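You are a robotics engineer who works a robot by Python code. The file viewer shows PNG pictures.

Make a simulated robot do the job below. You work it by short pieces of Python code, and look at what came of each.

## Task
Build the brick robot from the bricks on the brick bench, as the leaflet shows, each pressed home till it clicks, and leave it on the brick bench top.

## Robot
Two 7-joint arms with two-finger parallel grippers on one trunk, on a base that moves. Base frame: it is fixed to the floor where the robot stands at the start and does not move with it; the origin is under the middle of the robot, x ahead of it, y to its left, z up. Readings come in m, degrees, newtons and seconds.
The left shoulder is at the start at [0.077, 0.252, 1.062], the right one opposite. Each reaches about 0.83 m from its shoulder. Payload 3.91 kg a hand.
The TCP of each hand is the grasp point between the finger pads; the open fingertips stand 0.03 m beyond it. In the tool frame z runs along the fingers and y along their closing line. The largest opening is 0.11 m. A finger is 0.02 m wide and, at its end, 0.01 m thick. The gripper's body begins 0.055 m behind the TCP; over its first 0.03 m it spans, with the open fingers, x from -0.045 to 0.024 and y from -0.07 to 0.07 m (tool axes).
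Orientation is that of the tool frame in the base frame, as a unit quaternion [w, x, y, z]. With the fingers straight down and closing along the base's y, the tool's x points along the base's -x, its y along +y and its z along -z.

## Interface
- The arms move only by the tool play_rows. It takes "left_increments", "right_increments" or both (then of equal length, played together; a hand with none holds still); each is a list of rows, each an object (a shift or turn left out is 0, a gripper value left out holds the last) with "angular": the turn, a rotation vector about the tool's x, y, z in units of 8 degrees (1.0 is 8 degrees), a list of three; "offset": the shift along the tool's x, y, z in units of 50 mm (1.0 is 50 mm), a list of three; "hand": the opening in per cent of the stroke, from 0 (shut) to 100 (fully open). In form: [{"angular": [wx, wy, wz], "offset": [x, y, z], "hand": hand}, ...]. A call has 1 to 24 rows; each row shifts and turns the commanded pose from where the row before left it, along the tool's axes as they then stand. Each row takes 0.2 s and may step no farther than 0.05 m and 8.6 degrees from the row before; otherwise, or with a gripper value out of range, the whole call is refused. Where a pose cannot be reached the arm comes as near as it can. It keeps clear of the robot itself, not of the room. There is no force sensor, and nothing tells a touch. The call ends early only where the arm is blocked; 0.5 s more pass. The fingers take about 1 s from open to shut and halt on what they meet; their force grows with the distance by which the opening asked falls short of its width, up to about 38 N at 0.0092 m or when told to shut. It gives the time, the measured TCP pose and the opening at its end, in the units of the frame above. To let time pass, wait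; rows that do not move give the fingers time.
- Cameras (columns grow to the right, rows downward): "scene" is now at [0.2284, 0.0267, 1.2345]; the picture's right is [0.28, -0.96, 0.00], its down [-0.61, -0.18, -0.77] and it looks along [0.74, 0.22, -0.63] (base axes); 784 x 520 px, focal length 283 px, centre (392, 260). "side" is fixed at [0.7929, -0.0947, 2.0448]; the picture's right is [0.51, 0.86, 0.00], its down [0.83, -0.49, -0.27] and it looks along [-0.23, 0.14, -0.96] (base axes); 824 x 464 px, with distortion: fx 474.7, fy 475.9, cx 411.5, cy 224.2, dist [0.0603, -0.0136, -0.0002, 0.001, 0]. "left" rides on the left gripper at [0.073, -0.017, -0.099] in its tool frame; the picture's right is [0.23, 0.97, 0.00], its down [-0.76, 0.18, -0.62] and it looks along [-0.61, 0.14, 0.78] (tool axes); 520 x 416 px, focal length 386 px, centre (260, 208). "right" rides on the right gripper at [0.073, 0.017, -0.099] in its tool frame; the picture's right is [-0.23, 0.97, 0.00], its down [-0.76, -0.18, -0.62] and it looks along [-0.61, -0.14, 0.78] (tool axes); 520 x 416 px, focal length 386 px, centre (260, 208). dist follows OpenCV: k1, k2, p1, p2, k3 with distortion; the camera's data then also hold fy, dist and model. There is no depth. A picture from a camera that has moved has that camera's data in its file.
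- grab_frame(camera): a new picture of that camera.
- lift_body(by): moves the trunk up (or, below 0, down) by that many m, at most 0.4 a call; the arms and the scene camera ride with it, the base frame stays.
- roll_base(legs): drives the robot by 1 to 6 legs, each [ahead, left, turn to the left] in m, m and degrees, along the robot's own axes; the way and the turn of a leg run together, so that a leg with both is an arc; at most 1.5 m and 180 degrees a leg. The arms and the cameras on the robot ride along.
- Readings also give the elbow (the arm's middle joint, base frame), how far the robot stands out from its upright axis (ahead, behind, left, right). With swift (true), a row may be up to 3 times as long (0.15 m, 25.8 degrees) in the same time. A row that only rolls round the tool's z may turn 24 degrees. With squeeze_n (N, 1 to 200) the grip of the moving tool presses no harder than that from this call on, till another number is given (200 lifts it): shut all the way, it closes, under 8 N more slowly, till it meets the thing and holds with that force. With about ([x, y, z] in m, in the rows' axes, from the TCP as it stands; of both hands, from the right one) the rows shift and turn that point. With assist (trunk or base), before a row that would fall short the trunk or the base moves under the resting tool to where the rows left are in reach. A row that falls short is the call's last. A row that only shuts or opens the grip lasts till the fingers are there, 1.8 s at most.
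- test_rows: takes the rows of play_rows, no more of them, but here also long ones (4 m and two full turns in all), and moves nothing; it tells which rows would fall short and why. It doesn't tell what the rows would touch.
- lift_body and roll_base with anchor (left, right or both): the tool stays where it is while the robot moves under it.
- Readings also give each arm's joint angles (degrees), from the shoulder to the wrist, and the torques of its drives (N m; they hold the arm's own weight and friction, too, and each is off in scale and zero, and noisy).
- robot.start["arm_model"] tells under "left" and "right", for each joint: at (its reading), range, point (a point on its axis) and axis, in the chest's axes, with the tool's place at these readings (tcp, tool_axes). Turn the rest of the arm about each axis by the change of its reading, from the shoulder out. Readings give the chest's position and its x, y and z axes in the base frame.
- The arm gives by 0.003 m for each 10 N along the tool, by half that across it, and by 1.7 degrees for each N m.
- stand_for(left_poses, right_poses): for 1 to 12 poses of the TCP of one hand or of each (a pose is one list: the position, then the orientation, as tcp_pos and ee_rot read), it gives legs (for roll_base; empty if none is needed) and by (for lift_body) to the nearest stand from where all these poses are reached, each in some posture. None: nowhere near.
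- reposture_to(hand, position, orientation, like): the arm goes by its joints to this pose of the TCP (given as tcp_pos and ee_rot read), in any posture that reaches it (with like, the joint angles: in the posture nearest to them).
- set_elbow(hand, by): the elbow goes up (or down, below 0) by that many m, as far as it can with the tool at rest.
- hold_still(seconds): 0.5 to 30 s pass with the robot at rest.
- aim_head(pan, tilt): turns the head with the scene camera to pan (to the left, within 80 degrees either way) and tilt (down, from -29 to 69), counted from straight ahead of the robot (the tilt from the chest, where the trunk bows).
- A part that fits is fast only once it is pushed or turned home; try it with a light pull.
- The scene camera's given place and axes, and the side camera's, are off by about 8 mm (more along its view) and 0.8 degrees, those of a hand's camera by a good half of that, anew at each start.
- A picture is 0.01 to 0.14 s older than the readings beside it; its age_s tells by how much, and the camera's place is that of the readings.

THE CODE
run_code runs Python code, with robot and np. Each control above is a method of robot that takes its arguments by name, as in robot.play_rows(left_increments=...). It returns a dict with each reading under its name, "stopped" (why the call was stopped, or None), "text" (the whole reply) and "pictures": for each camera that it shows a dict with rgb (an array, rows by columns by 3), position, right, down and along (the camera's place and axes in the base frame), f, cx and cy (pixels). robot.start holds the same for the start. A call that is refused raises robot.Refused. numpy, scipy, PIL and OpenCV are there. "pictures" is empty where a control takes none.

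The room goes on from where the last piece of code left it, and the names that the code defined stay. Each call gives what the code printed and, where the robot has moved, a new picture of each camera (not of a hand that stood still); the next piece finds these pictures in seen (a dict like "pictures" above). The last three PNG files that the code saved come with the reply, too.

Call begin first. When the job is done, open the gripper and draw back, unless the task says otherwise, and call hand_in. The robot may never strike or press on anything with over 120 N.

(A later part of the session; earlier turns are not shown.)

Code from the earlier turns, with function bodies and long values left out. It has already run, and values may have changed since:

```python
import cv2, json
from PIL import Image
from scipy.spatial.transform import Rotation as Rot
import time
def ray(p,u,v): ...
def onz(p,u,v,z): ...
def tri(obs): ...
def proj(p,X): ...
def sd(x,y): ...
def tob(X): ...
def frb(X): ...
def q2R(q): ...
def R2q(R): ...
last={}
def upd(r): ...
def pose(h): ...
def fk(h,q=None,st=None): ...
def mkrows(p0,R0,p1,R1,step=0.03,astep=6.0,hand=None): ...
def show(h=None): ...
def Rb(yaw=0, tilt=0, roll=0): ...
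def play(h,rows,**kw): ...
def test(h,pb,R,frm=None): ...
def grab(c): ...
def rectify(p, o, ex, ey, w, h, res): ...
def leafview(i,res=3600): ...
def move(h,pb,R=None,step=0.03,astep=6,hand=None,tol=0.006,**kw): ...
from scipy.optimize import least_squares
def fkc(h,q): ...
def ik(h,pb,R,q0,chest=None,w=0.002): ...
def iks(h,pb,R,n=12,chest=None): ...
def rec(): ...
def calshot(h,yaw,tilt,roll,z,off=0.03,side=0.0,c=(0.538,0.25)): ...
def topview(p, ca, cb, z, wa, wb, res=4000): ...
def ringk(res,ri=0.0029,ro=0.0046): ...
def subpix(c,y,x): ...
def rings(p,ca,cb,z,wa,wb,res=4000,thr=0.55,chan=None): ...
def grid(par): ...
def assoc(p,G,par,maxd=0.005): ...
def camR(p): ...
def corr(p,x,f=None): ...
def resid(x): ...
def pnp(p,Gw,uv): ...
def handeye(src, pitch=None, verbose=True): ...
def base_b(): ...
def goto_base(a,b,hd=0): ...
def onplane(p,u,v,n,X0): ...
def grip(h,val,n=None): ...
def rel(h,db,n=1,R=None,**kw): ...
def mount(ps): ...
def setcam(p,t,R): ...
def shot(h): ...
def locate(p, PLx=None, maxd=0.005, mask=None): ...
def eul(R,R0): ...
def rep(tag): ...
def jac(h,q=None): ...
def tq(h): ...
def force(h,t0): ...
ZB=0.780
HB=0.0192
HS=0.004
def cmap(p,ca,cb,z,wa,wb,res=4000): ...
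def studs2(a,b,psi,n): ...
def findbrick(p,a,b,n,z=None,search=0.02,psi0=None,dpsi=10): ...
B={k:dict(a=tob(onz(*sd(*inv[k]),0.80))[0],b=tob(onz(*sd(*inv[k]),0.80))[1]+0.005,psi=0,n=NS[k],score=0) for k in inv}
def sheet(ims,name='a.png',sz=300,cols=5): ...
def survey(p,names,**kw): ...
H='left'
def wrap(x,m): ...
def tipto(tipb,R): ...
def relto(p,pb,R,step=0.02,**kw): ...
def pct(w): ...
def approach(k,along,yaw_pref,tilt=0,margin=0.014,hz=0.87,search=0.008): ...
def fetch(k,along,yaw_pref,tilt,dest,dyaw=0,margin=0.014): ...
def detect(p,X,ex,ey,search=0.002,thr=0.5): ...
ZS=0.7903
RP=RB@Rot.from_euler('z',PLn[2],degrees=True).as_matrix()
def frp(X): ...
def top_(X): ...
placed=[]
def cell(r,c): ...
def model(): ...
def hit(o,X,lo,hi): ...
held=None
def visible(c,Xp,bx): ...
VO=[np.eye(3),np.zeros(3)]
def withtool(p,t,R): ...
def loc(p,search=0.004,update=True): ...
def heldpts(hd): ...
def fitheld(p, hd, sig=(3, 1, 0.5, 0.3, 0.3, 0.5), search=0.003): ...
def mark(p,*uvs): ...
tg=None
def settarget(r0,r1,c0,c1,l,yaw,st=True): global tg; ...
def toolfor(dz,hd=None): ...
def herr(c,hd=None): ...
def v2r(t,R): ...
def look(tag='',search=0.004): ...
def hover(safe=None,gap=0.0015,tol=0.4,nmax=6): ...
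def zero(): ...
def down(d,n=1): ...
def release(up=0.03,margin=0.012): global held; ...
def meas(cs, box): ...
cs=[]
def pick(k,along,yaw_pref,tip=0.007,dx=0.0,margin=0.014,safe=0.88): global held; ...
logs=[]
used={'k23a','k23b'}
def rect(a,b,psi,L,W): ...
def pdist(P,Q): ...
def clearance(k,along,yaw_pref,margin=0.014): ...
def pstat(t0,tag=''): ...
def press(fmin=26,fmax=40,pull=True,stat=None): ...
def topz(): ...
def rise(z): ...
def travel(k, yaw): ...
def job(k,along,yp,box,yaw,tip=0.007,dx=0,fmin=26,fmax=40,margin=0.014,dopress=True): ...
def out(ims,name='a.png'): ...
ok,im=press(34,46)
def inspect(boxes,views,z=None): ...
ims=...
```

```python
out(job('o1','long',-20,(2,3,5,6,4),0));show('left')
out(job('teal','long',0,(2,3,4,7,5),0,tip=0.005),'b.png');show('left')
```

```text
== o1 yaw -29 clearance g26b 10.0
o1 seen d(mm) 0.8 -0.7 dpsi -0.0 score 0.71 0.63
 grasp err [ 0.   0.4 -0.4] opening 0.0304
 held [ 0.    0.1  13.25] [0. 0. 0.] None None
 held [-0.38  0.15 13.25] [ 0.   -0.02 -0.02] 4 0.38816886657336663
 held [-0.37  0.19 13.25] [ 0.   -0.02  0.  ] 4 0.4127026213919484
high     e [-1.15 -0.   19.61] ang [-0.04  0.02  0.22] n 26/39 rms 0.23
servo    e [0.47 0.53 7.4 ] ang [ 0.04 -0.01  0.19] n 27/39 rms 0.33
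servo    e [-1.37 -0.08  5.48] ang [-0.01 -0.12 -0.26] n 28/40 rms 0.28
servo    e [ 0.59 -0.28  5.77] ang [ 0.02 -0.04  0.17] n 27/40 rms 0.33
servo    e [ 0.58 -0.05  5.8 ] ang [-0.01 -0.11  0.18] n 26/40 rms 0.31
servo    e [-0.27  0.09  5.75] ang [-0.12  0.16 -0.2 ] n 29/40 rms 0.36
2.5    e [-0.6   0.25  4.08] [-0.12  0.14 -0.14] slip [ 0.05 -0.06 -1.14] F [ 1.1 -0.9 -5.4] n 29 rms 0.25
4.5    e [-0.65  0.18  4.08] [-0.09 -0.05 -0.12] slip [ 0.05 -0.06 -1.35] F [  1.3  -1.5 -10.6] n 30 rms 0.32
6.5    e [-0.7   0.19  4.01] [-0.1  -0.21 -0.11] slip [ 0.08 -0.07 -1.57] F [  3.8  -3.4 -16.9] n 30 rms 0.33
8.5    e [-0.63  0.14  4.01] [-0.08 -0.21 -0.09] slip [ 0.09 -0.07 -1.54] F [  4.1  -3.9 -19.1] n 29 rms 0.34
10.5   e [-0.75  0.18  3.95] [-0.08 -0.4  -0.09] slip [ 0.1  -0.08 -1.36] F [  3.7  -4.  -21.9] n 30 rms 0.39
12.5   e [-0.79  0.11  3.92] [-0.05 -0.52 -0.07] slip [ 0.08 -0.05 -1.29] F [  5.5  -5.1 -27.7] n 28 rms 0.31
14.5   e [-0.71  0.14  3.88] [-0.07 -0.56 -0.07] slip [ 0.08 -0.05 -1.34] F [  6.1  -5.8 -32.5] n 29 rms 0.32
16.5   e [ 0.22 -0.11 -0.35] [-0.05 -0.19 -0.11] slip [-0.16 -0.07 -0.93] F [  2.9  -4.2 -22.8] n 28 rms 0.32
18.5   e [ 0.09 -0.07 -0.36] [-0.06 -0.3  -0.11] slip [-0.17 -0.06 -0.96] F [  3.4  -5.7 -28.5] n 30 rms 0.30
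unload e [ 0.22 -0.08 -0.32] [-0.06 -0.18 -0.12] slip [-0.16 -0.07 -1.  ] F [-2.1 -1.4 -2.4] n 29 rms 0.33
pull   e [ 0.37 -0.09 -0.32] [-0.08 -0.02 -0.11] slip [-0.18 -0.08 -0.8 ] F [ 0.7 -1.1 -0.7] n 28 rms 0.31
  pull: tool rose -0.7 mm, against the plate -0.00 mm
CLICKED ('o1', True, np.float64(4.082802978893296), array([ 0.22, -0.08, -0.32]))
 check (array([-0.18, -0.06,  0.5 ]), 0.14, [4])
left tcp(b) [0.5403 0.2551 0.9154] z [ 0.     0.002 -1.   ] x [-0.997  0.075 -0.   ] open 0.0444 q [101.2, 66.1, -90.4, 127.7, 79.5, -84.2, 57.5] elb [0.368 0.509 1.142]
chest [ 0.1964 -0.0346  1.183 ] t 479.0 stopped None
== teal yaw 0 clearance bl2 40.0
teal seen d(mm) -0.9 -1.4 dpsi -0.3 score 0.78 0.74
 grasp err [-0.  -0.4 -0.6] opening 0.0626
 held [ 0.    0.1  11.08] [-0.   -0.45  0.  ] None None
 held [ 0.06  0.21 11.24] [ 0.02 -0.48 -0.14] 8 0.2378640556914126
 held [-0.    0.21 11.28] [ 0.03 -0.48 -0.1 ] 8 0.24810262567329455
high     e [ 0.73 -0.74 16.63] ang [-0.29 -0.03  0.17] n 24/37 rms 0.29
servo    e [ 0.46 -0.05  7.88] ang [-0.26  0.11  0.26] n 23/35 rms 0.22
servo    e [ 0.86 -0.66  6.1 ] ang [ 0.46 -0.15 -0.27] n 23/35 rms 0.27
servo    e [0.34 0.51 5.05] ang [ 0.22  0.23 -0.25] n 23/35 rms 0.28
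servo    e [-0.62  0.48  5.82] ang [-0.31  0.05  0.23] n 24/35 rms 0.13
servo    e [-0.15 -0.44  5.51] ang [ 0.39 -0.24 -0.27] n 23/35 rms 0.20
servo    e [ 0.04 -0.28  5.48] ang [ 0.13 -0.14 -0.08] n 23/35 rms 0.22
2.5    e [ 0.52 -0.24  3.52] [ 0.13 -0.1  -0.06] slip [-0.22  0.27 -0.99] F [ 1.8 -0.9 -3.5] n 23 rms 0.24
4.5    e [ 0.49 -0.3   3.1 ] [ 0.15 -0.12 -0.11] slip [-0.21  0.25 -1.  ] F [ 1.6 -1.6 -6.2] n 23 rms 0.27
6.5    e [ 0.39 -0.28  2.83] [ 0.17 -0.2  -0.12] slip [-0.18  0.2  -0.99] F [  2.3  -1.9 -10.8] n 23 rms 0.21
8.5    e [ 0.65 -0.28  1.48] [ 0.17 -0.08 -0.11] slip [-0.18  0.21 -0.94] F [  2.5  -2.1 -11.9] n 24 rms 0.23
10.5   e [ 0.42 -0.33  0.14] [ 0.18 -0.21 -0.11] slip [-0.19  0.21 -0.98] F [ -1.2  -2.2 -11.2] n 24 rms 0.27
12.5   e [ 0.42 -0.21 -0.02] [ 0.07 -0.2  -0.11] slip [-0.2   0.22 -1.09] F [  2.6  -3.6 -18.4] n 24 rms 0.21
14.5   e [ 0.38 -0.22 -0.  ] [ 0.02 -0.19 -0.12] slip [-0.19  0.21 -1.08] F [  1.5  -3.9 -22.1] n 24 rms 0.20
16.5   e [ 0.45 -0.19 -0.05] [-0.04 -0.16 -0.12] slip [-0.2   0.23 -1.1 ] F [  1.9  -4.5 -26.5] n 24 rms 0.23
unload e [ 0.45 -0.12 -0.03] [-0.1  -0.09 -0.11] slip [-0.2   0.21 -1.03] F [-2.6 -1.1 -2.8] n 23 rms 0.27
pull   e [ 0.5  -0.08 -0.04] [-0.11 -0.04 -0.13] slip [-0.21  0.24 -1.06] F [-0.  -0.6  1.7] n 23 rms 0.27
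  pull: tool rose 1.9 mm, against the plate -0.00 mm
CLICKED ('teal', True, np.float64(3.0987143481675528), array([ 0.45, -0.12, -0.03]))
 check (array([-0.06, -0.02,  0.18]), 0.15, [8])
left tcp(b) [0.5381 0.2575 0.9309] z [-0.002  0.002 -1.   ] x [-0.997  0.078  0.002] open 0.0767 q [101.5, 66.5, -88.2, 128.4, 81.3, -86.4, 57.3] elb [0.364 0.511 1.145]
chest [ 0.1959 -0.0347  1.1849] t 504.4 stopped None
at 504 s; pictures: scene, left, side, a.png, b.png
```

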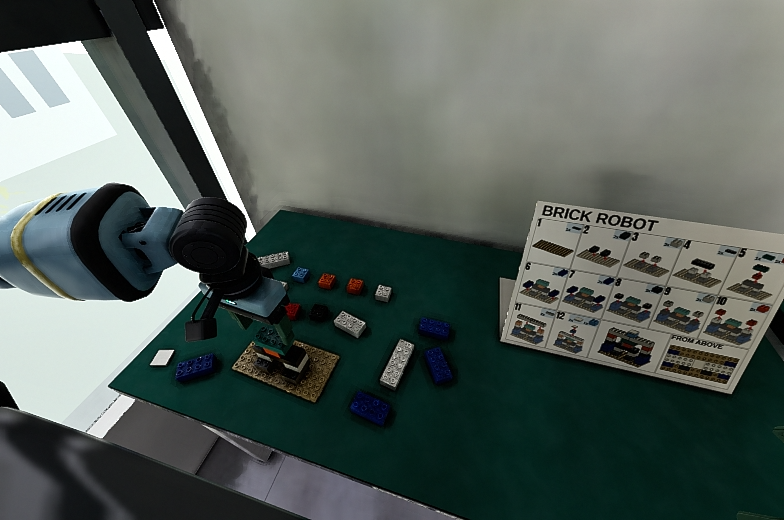

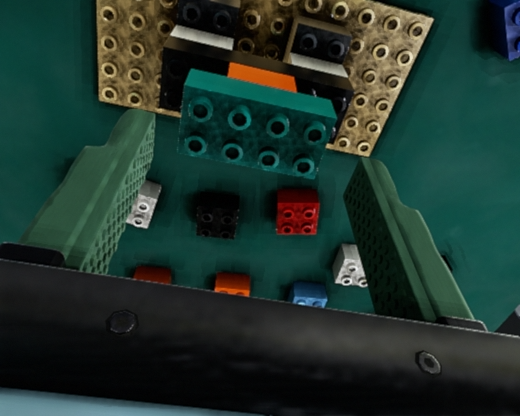

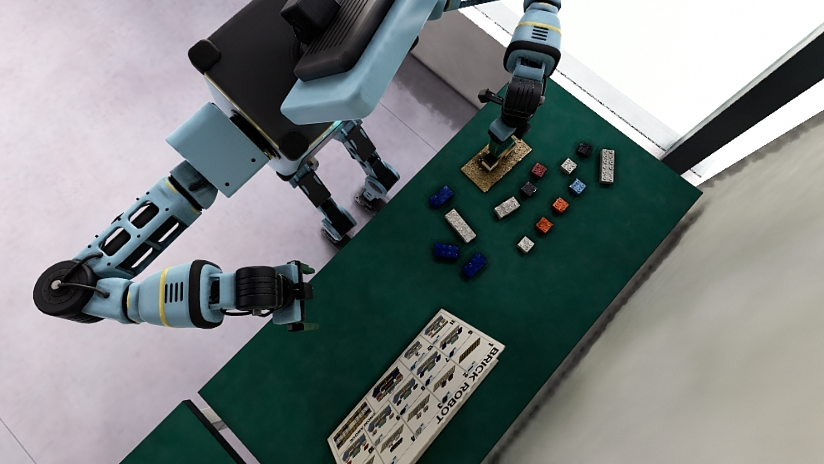

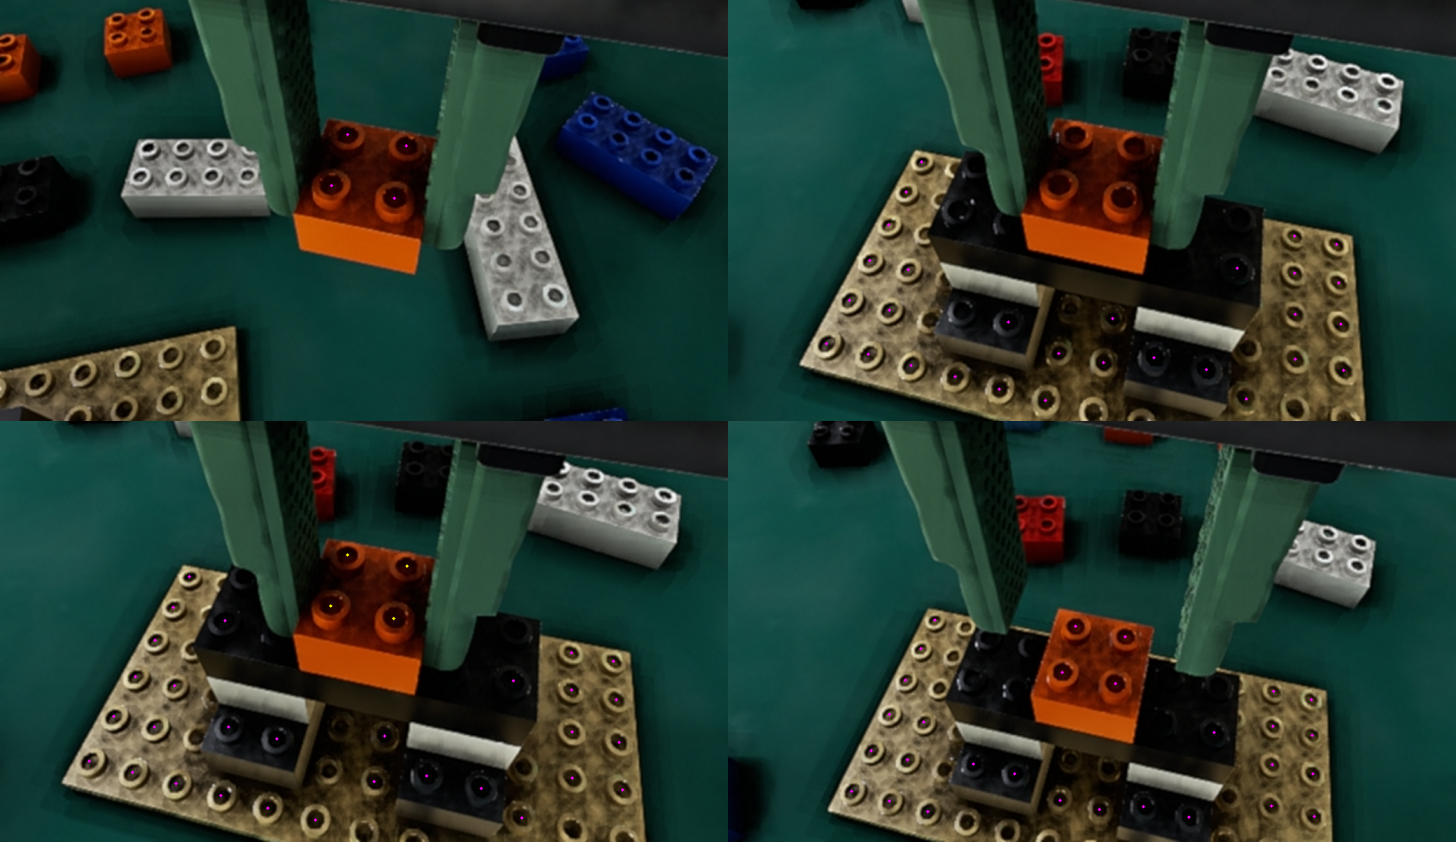

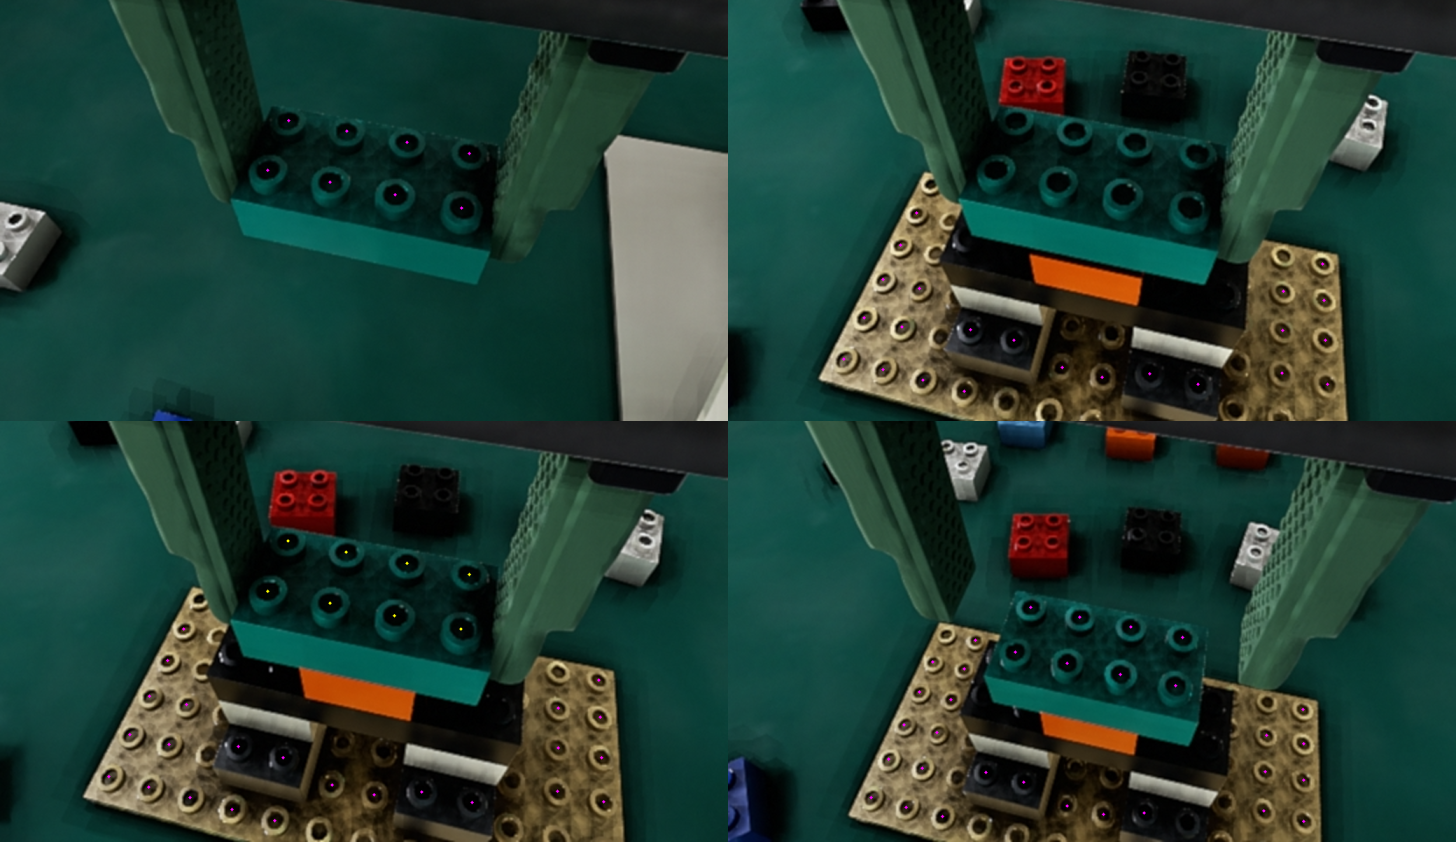

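```python
def findtile(p,a,b,z=ZB+0.0064,w=0.08):
    res=4000;im=topview(p,a,b,z,w,w,res);g=im.min(2)
    m=(g>(int(g.max())*0.72)).astype(np.uint8);n,lab,st,ce=cv2.connectedComponentsWithStats(m)
    i=1+np.argmax(st[1:,4]);ct=cv2.findContours((lab==i).astype(np.uint8),cv2.RETR_EXTERNAL,cv2.CHAIN_APPROX_NONE)[0][0]
    rc=cv2.minAreaRect(ct);P=cv2.boxPoints(rc);im=im.copy();cv2.polylines(im,[P.round().astype(np.int32)],True,(255,0,255),1)
    Q=np.stack([a+w/2-(P[:,1]+.5)/res,b+w/2-(P[:,0]+.5)/res],1);d=Q[1]-Q[0]
    return dict(a=Q[:,0].mean(),b=Q[:,1].mean(),psi=np.degrees(np.arctan2(d[1],d[0]))%90,size=np.array(rc[1])/res*1000),im
rise(0.945);move(H,[0.48,0.46,0.945],Rb(0),hand=100);move(H,[0.48,0.48,0.88],Rb(0));show('left')
p=shot(H);f,im=findtile(p,0.482,0.50);print(f);B['tile'].update(a=f['a'],b=f['b'],psi=f['psi'])
ims=[im]+survey(p,['bl1'],search=0.005)
print(clearance('bl1','long',0))
sheet(ims,sz=500,cols=2)
for z in (0.825,0.90):
    q,e,m,pts=ik('left',[0.535,0.175,z],Rb(85),np.array([96,59,-90,115,75,-80,148.]));print(q.round(),e,m)
```

```text
left tcp(b) [0.4795 0.4837 0.8794] z [-0.007  0.005 -1.   ] x [-1.    -0.003  0.007] open 0.1097 q [92.1, 97.2, -89.9, 116.2, 82.7, -70.7, 20.1] elb [0.198 0.55  1.175]
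chest [ 0.1965 -0.0348  1.1801] t 508.5 stopped None
{'a': np.float32(0.4794234), 'b': np.float32(0.5091912), 'psi': np.float32(16.260193), 'size': array([31.51, 31.9 ])}
bl1 {'a': 0.4799, 'b': 0.4217, 'psi': 125.8647, 'n': 4.0, 'score': 0.6905, 'smin': 0.1912}
(36, 'plate', np.float64(17.6))
[ 76.  50. -77. 123.  62. -89. 155.] 6.143166458340095e-05 17.05254199802468
[ 98.  52. -89. 128.  76. -87. 160.] 7.73358953187265e-05 11.550545105000054
at 508 s; pictures: scene, left, side, a.png
```

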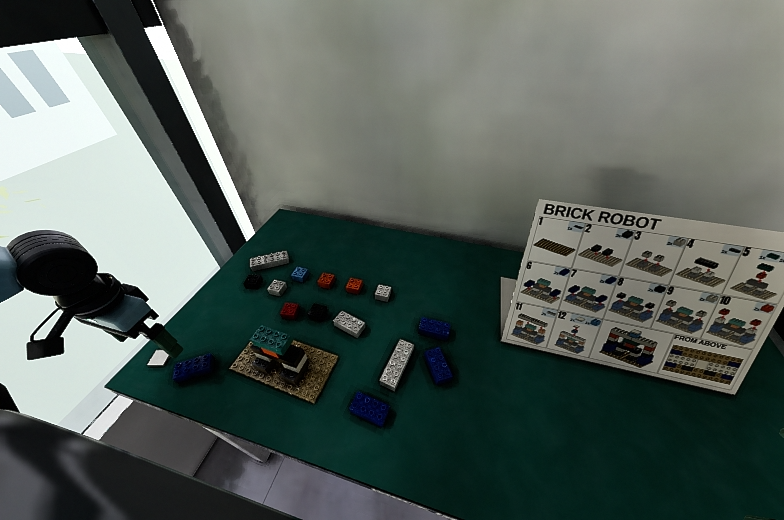

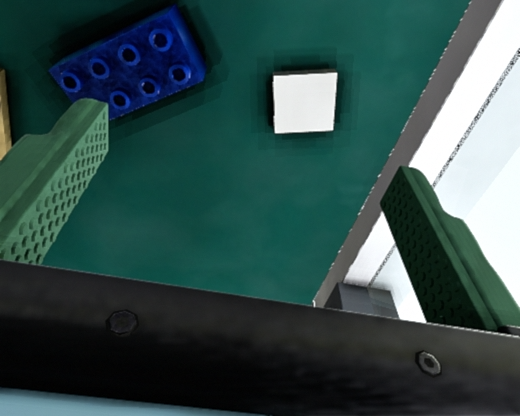

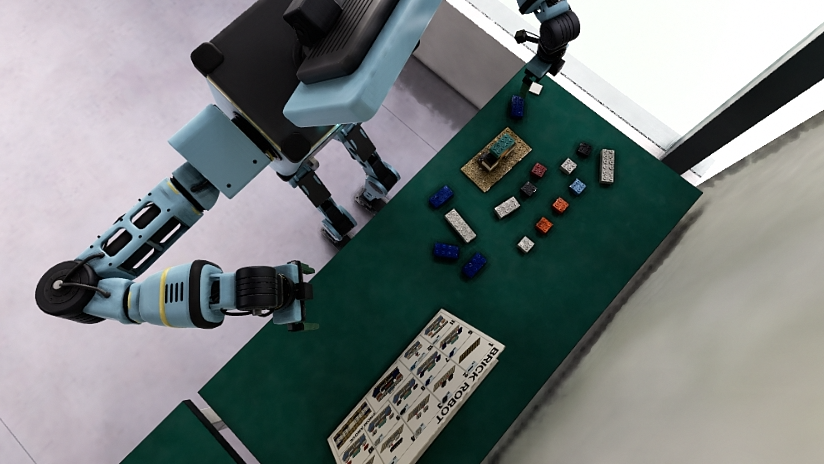

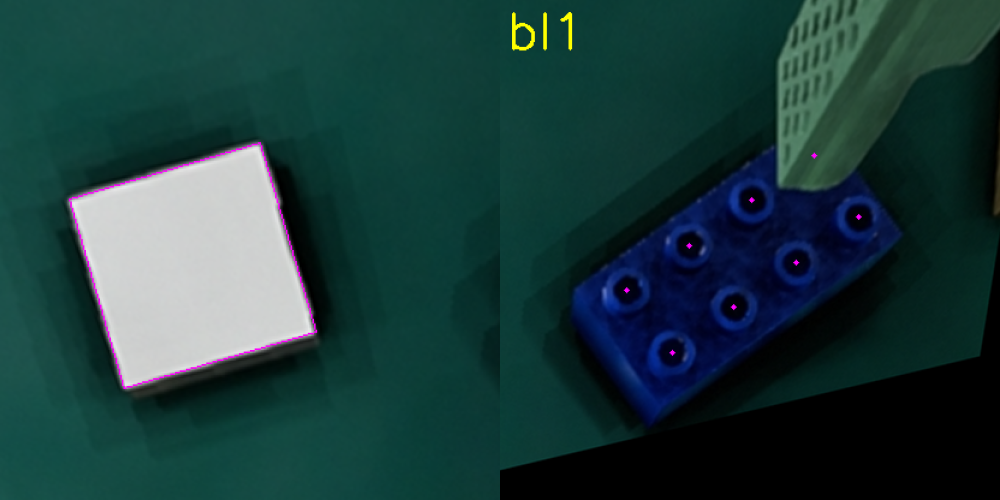

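```python
def touch(t0,stat,tries=4):
    # lower to first contact; if it rests on the studs off-centre, lift a little and shift
    tot=0
    for k in range(tries):
        for i in range(4):
            d=2.3 if i==0 else 1.5
            down(d/1000);c,hh,e,e2,F=stat(t0,'touch')
            if F[2]<-4.5 or e[2]<2.9: break
        if e[2]<3.45 or np.hypot(*e[:2])<0.35 or k==tries-1: return c,hh,e,e2,F
        down(-(1.5+abs(F[2])/2.8)/1000);c,e,ea=look('lifted')
        for it in range(4):
            t,R=toolfor(HS+0.0013);t0_,R0=c['tool']
            relto(c,tob(t0_+0.7*(t-t0_)),Rot.from_rotvec(0.6*Rot.from_matrix(R@R0.T).as_rotvec()).as_matrix()@R0);c,e,ea=look('servo')
            if np.hypot(*e[:2])<0.4: break
def press(fmin=26,fmax=40,pull=True,stat=None):
    stat=stat or pstat
    t0=zero();c,hh,e,e2,F=touch(t0,stat);z0=e[2];zs=[z0];clicked=False;tot=abs(F[2])/2.6
    for i in range(14):
        d=2.5 if abs(F[2])<fmin-8 else 1.7
        down(d/1000);tot+=d;c,hh,e,e2,F=stat(t0,'%.1f'%tot);zs.append(e[2])
        if z0-e[2]>3.0 or e[2]<0.9: clicked=True
        if clicked and F[2]<-fmin and abs(zs[-1]-zs[-2])<0.2: break
        if F[2]<-fmax or tot>fmax/2.4+5: break
    im=mark(c,c['uv'],hh['uv'])
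    down(-min(tot,abs(F[2])/2.65)/1000,2);c,hh,e,e2,F=stat(t0,'unload')
    if clicked and pull:
        zr=tob(c['real'][0])[2];up=2.5+max(0,-F[2])/2.6
        down(-up/1000,2);c2,hh,e3,e4,F=stat(t0,'pull');rise_=(tob(c2['real'][0])[2]-zr)*1000
        print('  pull: tool rose %.1f mm, against the plate %.2f mm'%(rise_,e3[2]-e[2]))
        down((max(rise_,0)+0.7)/1000,2)
    logs.append((held['k'],clicked,round(z0,2),e.round(2)));print('CLICKED' if clicked else 'NOT SEATED',logs[-1])
    return clicked,im
_pick=pick
def pick(*a,**k):
    im=_pick(*a,**k);held['t']=held['t']+[0.0002,0,0];return im
out(job('bl1','long',0,(1,4,0,1,1),-90,tip=0.008,dx=-0.0015,dopress=False));show('left')
upd(robot.aim_head(pan=40,tilt=50))
p=grab('scene');u,v=proj(p,frb([0.54,0.30,0.86]))[0].astype(int)
Image.fromarray(p['rgb'][v-90:v+90,u-120:u+120]).resize((960,720),Image.LANCZOS).save('b.png')
```

```text
== bl1 yaw 36 clearance plate 17.6
bl1 seen d(mm) 0.7 -0.7 dpsi -0.4 score 0.54 0.41
 grasp err [-0.2  0.6 -0.6] opening 0.062
 held [-1.5   0.1  14.21] [ 0.   -0.08  0.  ] None None
 held [-1.35  0.39 14.19] [ 0.03 -0.1   0.07] 8 0.3630492287515819
 held [-1.33  0.35 14.18] [ 0.03 -0.1   0.02] 8 0.36954818453543625
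high     e [ 0.18 -0.74 16.82] ang [-0.16  0.07 -0.14] n 6/30 rms 0.18
servo    e [-0.28  0.18  6.97] ang [-0.08  0.17 -0.15] n 3/27 rms 0.05
servo    e [0.5  0.7  5.68] ang [ 0.09 -0.29  0.34] n 3/26 rms 0.03
servo    e [-0.77 -0.41  5.87] ang [ 0.16 -0.44  0.39] n 2/26 rms 0.08
servo    e [ 0.25 -1.29  4.88] ang [-0.07  0.17 -0.01] n 3/26 rms 0.07
servo    e [1.05 1.01 5.39] ang [ 0.03  0.19 -0.2 ] n 3/26 rms 0.06
servo    e [-0.17 -0.27  4.83] ang [ 0.03  0.08 -0.18] n 3/27 rms 0.06
left tcp(b) [0.5444 0.3385 0.8305] z [-0.001  0.002 -1.   ] x [0.075 0.997 0.002] open 0.062 q [78.7, 73.4, -78.0, 117.9, 71.1, -75.9, -48.9] elb [0.32  0.528 1.104]
chest [ 0.1983 -0.0352  1.1772] t 530.4 stopped None
at 532 s; pictures: scene, left, side, a.png, b.png
```

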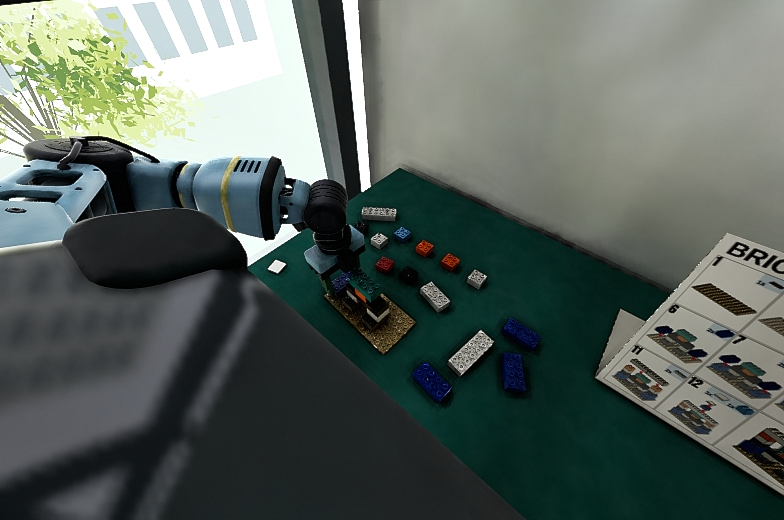

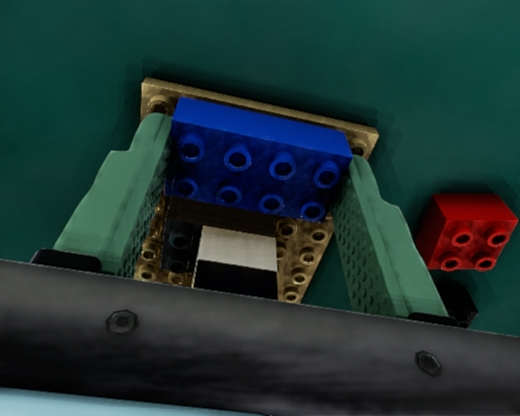

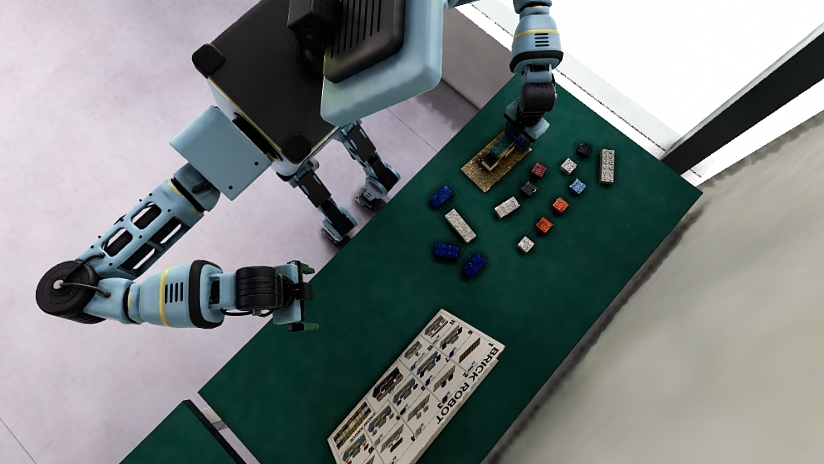

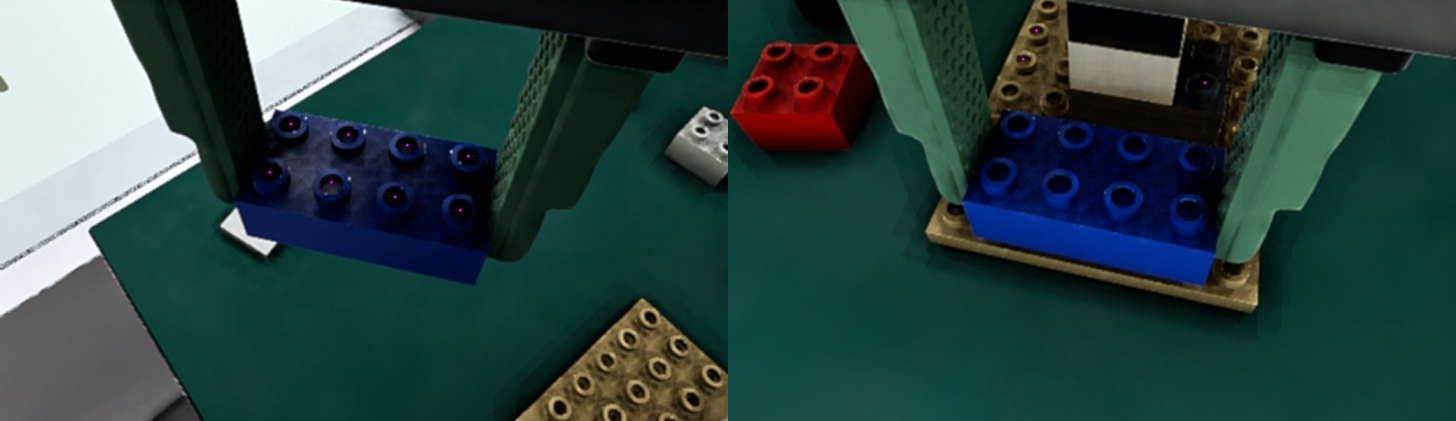

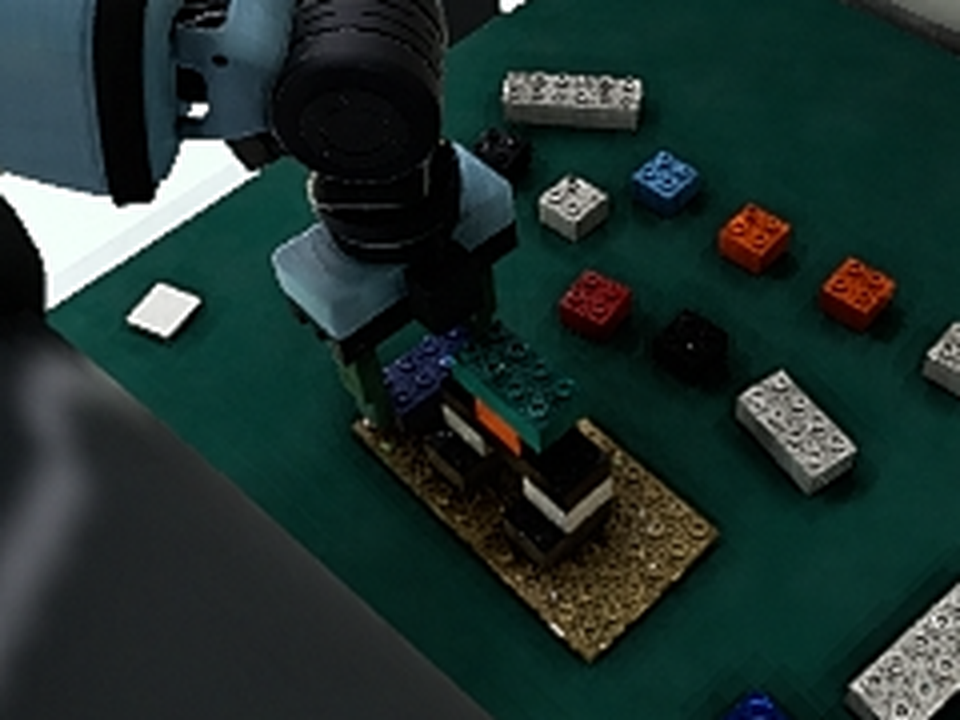

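```python
def edgesamples(bx):
    P=[];T=[];N=[]
    for lo,hi in bx:
        lo=lo+[1e-4,1e-4,0];hi=hi-[1e-4,1e-4,0]
        for ax in range(3):
            o=[i for i in range(3) if i!=ax];L=hi[ax]-lo[ax]
            if L<0.008: ts=np.array([lo[ax]+L/2])
            else: ts=np.arange(lo[ax]+0.003,hi[ax]-0.0025,0.0043)
            for s0 in(0,1):
                for s1 in(0,1):
                    p=np.zeros((len(ts),3));p[:,ax]=ts;p[:,o[0]]=(lo,hi)[s0][o[0]];p[:,o[1]]=(lo,hi)[s1][o[1]]
                    t=np.zeros(3);t[ax]=1;n=np.zeros(3);n[o[0]]=2*s0-1;n[o[1]]=2*s1-1
                    if ax!=2 and s1==0: n[2]=0.6
                    P.append(p);T.append(np.tile(t,(len(ts),1)));N.append(np.tile(n,(len(ts),1)))
    return np.vstack(P),np.vstack(T),np.vstack(N)
def toolboxes(c):
    w=c.get('open',last[H+'_opening'])/2
    tb=[(np.array([-.013,w-.0015,-.06]),np.array([.013,w+.021,.032])),(np.array([-.013,-w-.021,-.06]),np.array([.013,-w+.0015,.032]))]
    if held: tb.append((held['t']+[-held['nx']*.008-.0015,-held['ny']*.008-.001,0],held['t']+[held['nx']*.008+.0015,held['ny']*.008+.001,held.get('h',HS+HB)+.0005]))
    return tb
def edgeobs(c,bx,Xs,sr=4,extra=None):
    allb=bx+[(np.array([-.048,-.096,ZB]),np.array([.048,.096,ZS-HS]))]
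    P,T,N=edgesamples(allb);Y=P+N*0.0005;o=top_(c['position']);t,R=c['tool']
    uv=proj(c,frp(P));ok=(uv[:,0]>8)&(uv[:,0]<512)&(uv[:,1]>8)&(uv[:,1]<252+uv[:,0]*0.145)
    P,T,Y=P[ok],T[ok],Y[ok];ok=np.ones(len(P),bool)
    for lo,hi in allb: ok&=~hit(o,Y,lo,hi)
    for x in Xs: ok&=~hit(o,Y,x-[.0055,.0055,HS],x+[.0055,.0055,.0008])
    for lo,hi in toolboxes(c): ok&=~hit(R.T@(c['position']-t),(frp(Y)-t)@R,lo,hi)
    P,T=frp(P[ok]),T[ok]@RP.T
    return edgefind(c,P,T,sr)
def edgefind(c,P,T,sr,thr=0.55):
    uv=proj(c,P);tv=proj(c,P+T*0.001)-uv;L=np.linalg.norm(tv,axis=1);tv/=L[:,None]+1e-9;nv=np.stack([-tv[:,1],tv[:,0]],1)
    g=(c['rgb'].astype(np.float32)+3)**0.7;ss=np.arange(-sr-1,sr+1.01,0.25);pr=0
    for d in(-2,-1,0,1,2):
        U=(uv[:,None]+ss[None,:,None]*nv[:,None]+d*tv[:,None]).astype(np.float32)
        pr=pr+cv2.remap(g,U[...,0],U[...,1],cv2.INTER_LINEAR,borderMode=cv2.BORDER_REPLICATE)/5
    gr=np.linalg.norm(pr[:,6:]-pr[:,:-6],axis=2);s2=ss[3:-3];i=gr.argmax(1);m=gr.max(1)
    ok=(m>4)&(i>1)&(i<len(s2)-2)&(L>0.6);off=np.zeros(len(P))
    for k in np.where(ok)[0]:
        w=np.clip(gr[k]-0.6*m[k],0,None)*(abs(s2-s2[i[k]])<1.6);off[k]=(w*s2).sum()/w.sum()
    return P[ok],(uv+off[:,None]*nv)[ok],nv[ok]
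def loc(p,search=0.004,update=True,studs=True,edges=True,x0=None):
    t0,R0=p['tool'];t0v=VO[0]@t0+VO[1];R0v=VO[0]@R0
    S,Xp,bx=model();x=np.zeros(6) if x0 is None else x0.copy()
    cam=lambda x:withtool(p,t0v+x[:3]/1000,Rot.from_rotvec(np.radians(x[3:])).as_matrix()@R0v)
    for it,(sr,se) in enumerate(((search,5),(0.0012,3),(0.001,2.5))):
        c=cam(x);vis=np.where(visible(c,Xp,bx))[0];Xw=frp(Xp[vis])
        j,uv,sc=detect(c,Xw,RP[:,0],RP[:,1],sr,0.55)
        ws=1.0 if studs else 1e-3
        ue=edges and (it>0 or len(j)<5)
        EP,EU,EN=edgeobs(c,bx,Xp,se) if ue else (np.zeros((0,3)),np.zeros((0,2)),np.zeros((0,2)))
        def f(x):
            c=cam(x)
            return np.r_[ws*(proj(c,Xw[j])-uv).ravel()/0.2,((proj(c,EP)-EU)*EN).sum(1)/0.6,x[2]/0.6,x[3:5]/0.12,x[:2]/10,x[5]/3]
        o=least_squares(f,x,loss='cauchy' if it else 'soft_l1',f_scale=1.5);x=o.x
    c=cam(x);r=o.fun;ns=2*len(j);re=r[ns:-6]*.6
    cov=np.linalg.inv(o.jac.T@o.jac)
    c.update(n=len(j),ne=len(EP),nvis=len(vis),rms=float(np.sqrt(np.mean(r[:ns]**2))*.2) if ns else 0,erms=float(np.median(abs(re))) if len(re) else 0,uv=uv,euv=EU,dx=x,real=p['tool'],sd=np.sqrt(np.diag(cov)))
    if update:
        t,R=c['tool'];yaw=Rot.from_matrix(R@R0.T).as_rotvec()[2];Rz=Rot.from_rotvec([0,0,yaw]).as_matrix();d=t-Rz@t0;d[2]=0
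        VO[0]=Rz;VO[1]=d
    return c
def look(tag='',search=0.004):
    c=loc(shot(H),search);e,ea=herr(c)
    print(f"{tag:8s} e {e.round(2)} ang {ea.round(2)} n {c['n']}+{c['ne']} rms {c['rms']:.2f} {c['erms']:.2f}");return c,e,ea
def pstat(t0,tag=''):
    c=loc(shot(H),0.003);hh=fitheld(c,held,sig=(1,.3,.3,.2,.5,.3));e,ea=herr(c);e2,ea2=herr(c,hh);F=force(H,t0)
    print(f"{tag:6s} e {e.round(2)} {ea.round(2)} slip {hh['dx'][[0,2,4]].round(2)} F {F.round(1)} n {c['n']}+{c['ne']} rms {c['rms']:.2f} {c['erms']:.2f}")
    return c,hh,e,e2,F
# validate on the early views with one foot
sv=(list(placed),held,list(VO));placed[:]=placed[:1];held=None
for c0 in cs:
    p=withtool(c0,*c0['tool']);p['open']=0.11;VO[:]=[np.eye(3),np.zeros(3)]
    a_=loc(p,update=False,edges=False);b_=loc(p,update=False,studs=False)
    print(a_['n'],b_['ne'],(b_['dx']-a_['dx']).round(2),round(b_['erms'],2))
placed[:]=sv[0];held=sv[1];VO[:]=sv[2]
t_=time.time();c,e,ea=look('now');print(c['sd'].round(2),time.time()-t_)
Image.fromarray(mark(c,c['uv'],c['euv'])).save('a.png')
```

```text
53 126 [ 0.06  0.41  0.16  0.01  0.09 -0.03] 0.14
40 139 [-0.33  0.07 -0.23  0.05 -0.25 -0.01] 0.11
32 138 [-0.01  0.11 -0.17  0.02 -0.11 -0.13] 0.21
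25 102 [-0.31 -0.08 -0.17  0.05 -0.19 -0.01] 0.18
now      e [-0.49  0.94  5.67] ang [-0.22  0.19 -0.21] n 3+103 rms 0.34 0.34
[0.12 0.14 0.17 0.18 0.09 0.08] 1.464369535446167
at 532 s; pictures: a.png
```

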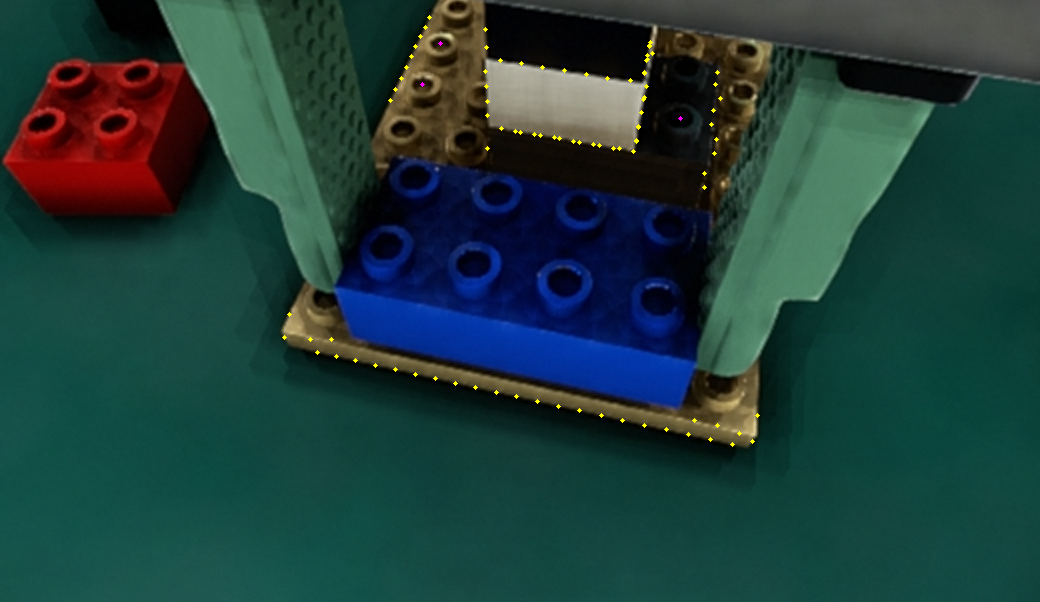

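```python
def servo(gap=0.0015,tol=0.4,nmax=6):
    c,e,ea=look('start')
    for it in range(nmax):
        if np.hypot(*e[:2])<tol and abs(ea).max()<0.32 and abs(e[2]-(HS+gap)*1000)<0.8: break
        t,R=toolfor(HS+gap);t0,R0=c['tool']
        relto(c,tob(t0+0.7*(t-t0)),Rot.from_rotvec(0.6*Rot.from_matrix(R@R0.T).as_rotvec()).as_matrix()@R0,step=0.006)
        c,e,ea=look('servo')
    return c,e,ea
def hover(safe=None,gap=0.0015,tol=0.4,nmax=6):
    t,R=v2r(*toolfor(HS+0.014));pb=tob(t);z0=tob(pose(H)[0])[2]
    safe=max(z0,pb[2]) if safe is None else safe
    rise(safe)
    move(H,[pb[0],pb[1],safe],R,astep=7)
    if safe>pb[2]+0.02:
        c,e,ea=look('top',0.005);t,R=v2r(*toolfor(HS+0.014));pb=tob(t)
    if safe>pb[2]+0.002: move(H,pb,R,step=0.02)
    c,e,ea=look('high',0.005)
    t,R=toolfor(HS+gap+0.001);relto(c,tob(t),R,step=0.006)
    return servo(gap,tol,nmax)[0]
def job(k,along,yp,box,yaw,tip=0.007,dx=0,fmin=26,fmax=40,margin=0.014,dopress=True):
    y,j,d=clearance(k,along,yp,margin);print('==',k,'yaw',y,'clearance',j,d);assert d>3
    travel(k,y)
    safe=max(topz()+0.03+tip+0.02,0.875)
    im1=pick(k,along,yp,tip,dx,margin,safe);used.add(k)
    settarget(*box,yaw);c=hover(safe=max(safe,tob(toolfor(HS+0.014)[0])[2]));e,ea=herr(c)
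    ims=[im1,mark(c,c['uv'],c['euv'])]
    if dopress:
        if not(np.hypot(*e[:2])<0.8 and c['sd'][:2].max()<0.35): out(ims);raise RuntimeError('not aligned %s'%c['sd'])
        ims+=finish(fmin,fmax)
    return ims
def finish(fmin,fmax,up=0.035):
    ok,im=press(fmin,fmax)
    if not ok: out([im]);raise RuntimeError('not seated')
    release(up);c=loc(shot(H));print(' check',meas([c],tg['box']));return [im,mark(c,c['uv'],c['euv'])]
servo()
out(finish(34,46))
```

```text
start    e [-0.53  1.02  5.68] ang [-0.31  0.22 -0.19] n 3+107 rms 0.41 0.33
servo    e [-0.01  0.23  5.52] ang [-0.23 -0.03 -0.24] n 3+120 rms 0.44 0.33
touch  e [-0.74 -0.5   3.83] [ 0.13 -0.23 -0.2 ] slip [-0.05  0.09 -0.86] F [ 0.4 -0.1 -0.9] n 2+121 rms 0.14 0.48
touch  e [-0.65 -0.53  3.79] [ 0.09 -0.17 -0.18] slip [-0.05  0.09 -0.81] F [ 1.7 -0.9 -7. ] n 3+120 rms 0.39 0.43
lifted   e [-0.42 -0.59  5.58] ang [ 0.16 -0.18 -0.23] n 2+122 rms 0.11 0.41
servo    e [0.26 0.65 5.62] ang [ 0.06 -0.1  -0.18] n 3+119 rms 0.34 0.38
servo    e [-0.17  0.08  5.63] ang [-0.33  0.24  0.36] n 3+120 rms 0.57 0.37
touch  e [0.68 0.21 3.52] [ 0.02 -0.    0.11] slip [-0.1   0.15 -0.9 ] F [-0.1  0.  -1.8] n 4+101 rms 0.17 0.33
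touch  e [ 0.14 -0.15  3.02] [ 0.01 -0.02  0.08] slip [-0.09  0.15 -0.88] F [ 2.1 -0.4 -6.5] n 5+102 rms 0.44 0.31
5.0    e [ 0.19 -0.21  2.69] [ 0.01 -0.05 -0.02] slip [-0.1   0.16 -0.96] F [  2.8  -0.9 -10.9] n 4+102 rms 0.14 0.30
7.5    e [ 0.23 -0.32  2.53] [ 0.19 -0.08  0.01] slip [-0.07  0.12 -0.96] F [  2.8  -2.3 -15.9] n 5+102 rms 0.20 0.27
10.0   e [ 0.12 -0.26  2.39] [ 0.15 -0.14  0.04] slip [-0.06  0.1  -0.91] F [  3.2  -2.7 -19.1] n 5+102 rms 0.28 0.28
12.5   e [ 0.19 -0.32 -0.37] [ 0.22 -0.17  0.01] slip [-0.05  0.11 -0.74] F [  3.2  -2.5 -19.4] n 5+98 rms 0.14 0.28
15.0   e [ 0.19 -0.31 -0.4 ] [ 0.2  -0.15  0.02] slip [-0.05  0.11 -0.75] F [  4.   -3.1 -23.4] n 5+98 rms 0.13 0.27
17.5   e [ 0.27 -0.3  -0.57] [ 0.07 -0.09  0.  ] slip [-0.04  0.12 -0.87] F [  6.6  -2.6 -30.1] n 5+99 rms 0.21 0.26
19.2   e [ 0.27 -0.3  -0.6 ] [ 0.04 -0.09 -0.01] slip [-0.05  0.13 -0.82] F [  2.8  -2.1 -30.3] n 5+99 rms 0.19 0.28
20.9   e [ 0.26 -0.29 -0.6 ] [ 0.04 -0.09  0.01] slip [-0.05  0.13 -0.84] F [  6.   -2.9 -33.6] n 5+97 rms 0.19 0.27
22.6   e [ 0.28 -0.29 -0.61] [ 0.05 -0.1  -0.  ] slip [-0.06  0.13 -0.87] F [  7.4  -1.8 -40.4] n 5+95 rms 0.19 0.29
unload e [ 0.23 -0.26 -0.59] [ 0.02 -0.07  0.  ] slip [-0.04  0.1  -0.84] F [ 1.9 -2.5 -9.6] n 5+98 rms 0.16 0.29
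pull   e [ 0.28 -0.24 -0.64] [-0.1  -0.01 -0.03] slip [-0.01  0.04 -0.76] F [ 1.1 -0.6 -0.2] n 5+100 rms 0.18 0.31
  pull: tool rose 3.9 mm, against the plate -0.05 mm
CLICKED ('bl1', True, np.float64(3.02), array([ 0.23, -0.26, -0.59]))
 check (array([-0.03,  0.43,  0.41]), 0.1, [8])
at 545 s; pictures: scene, left, side, a.png
```

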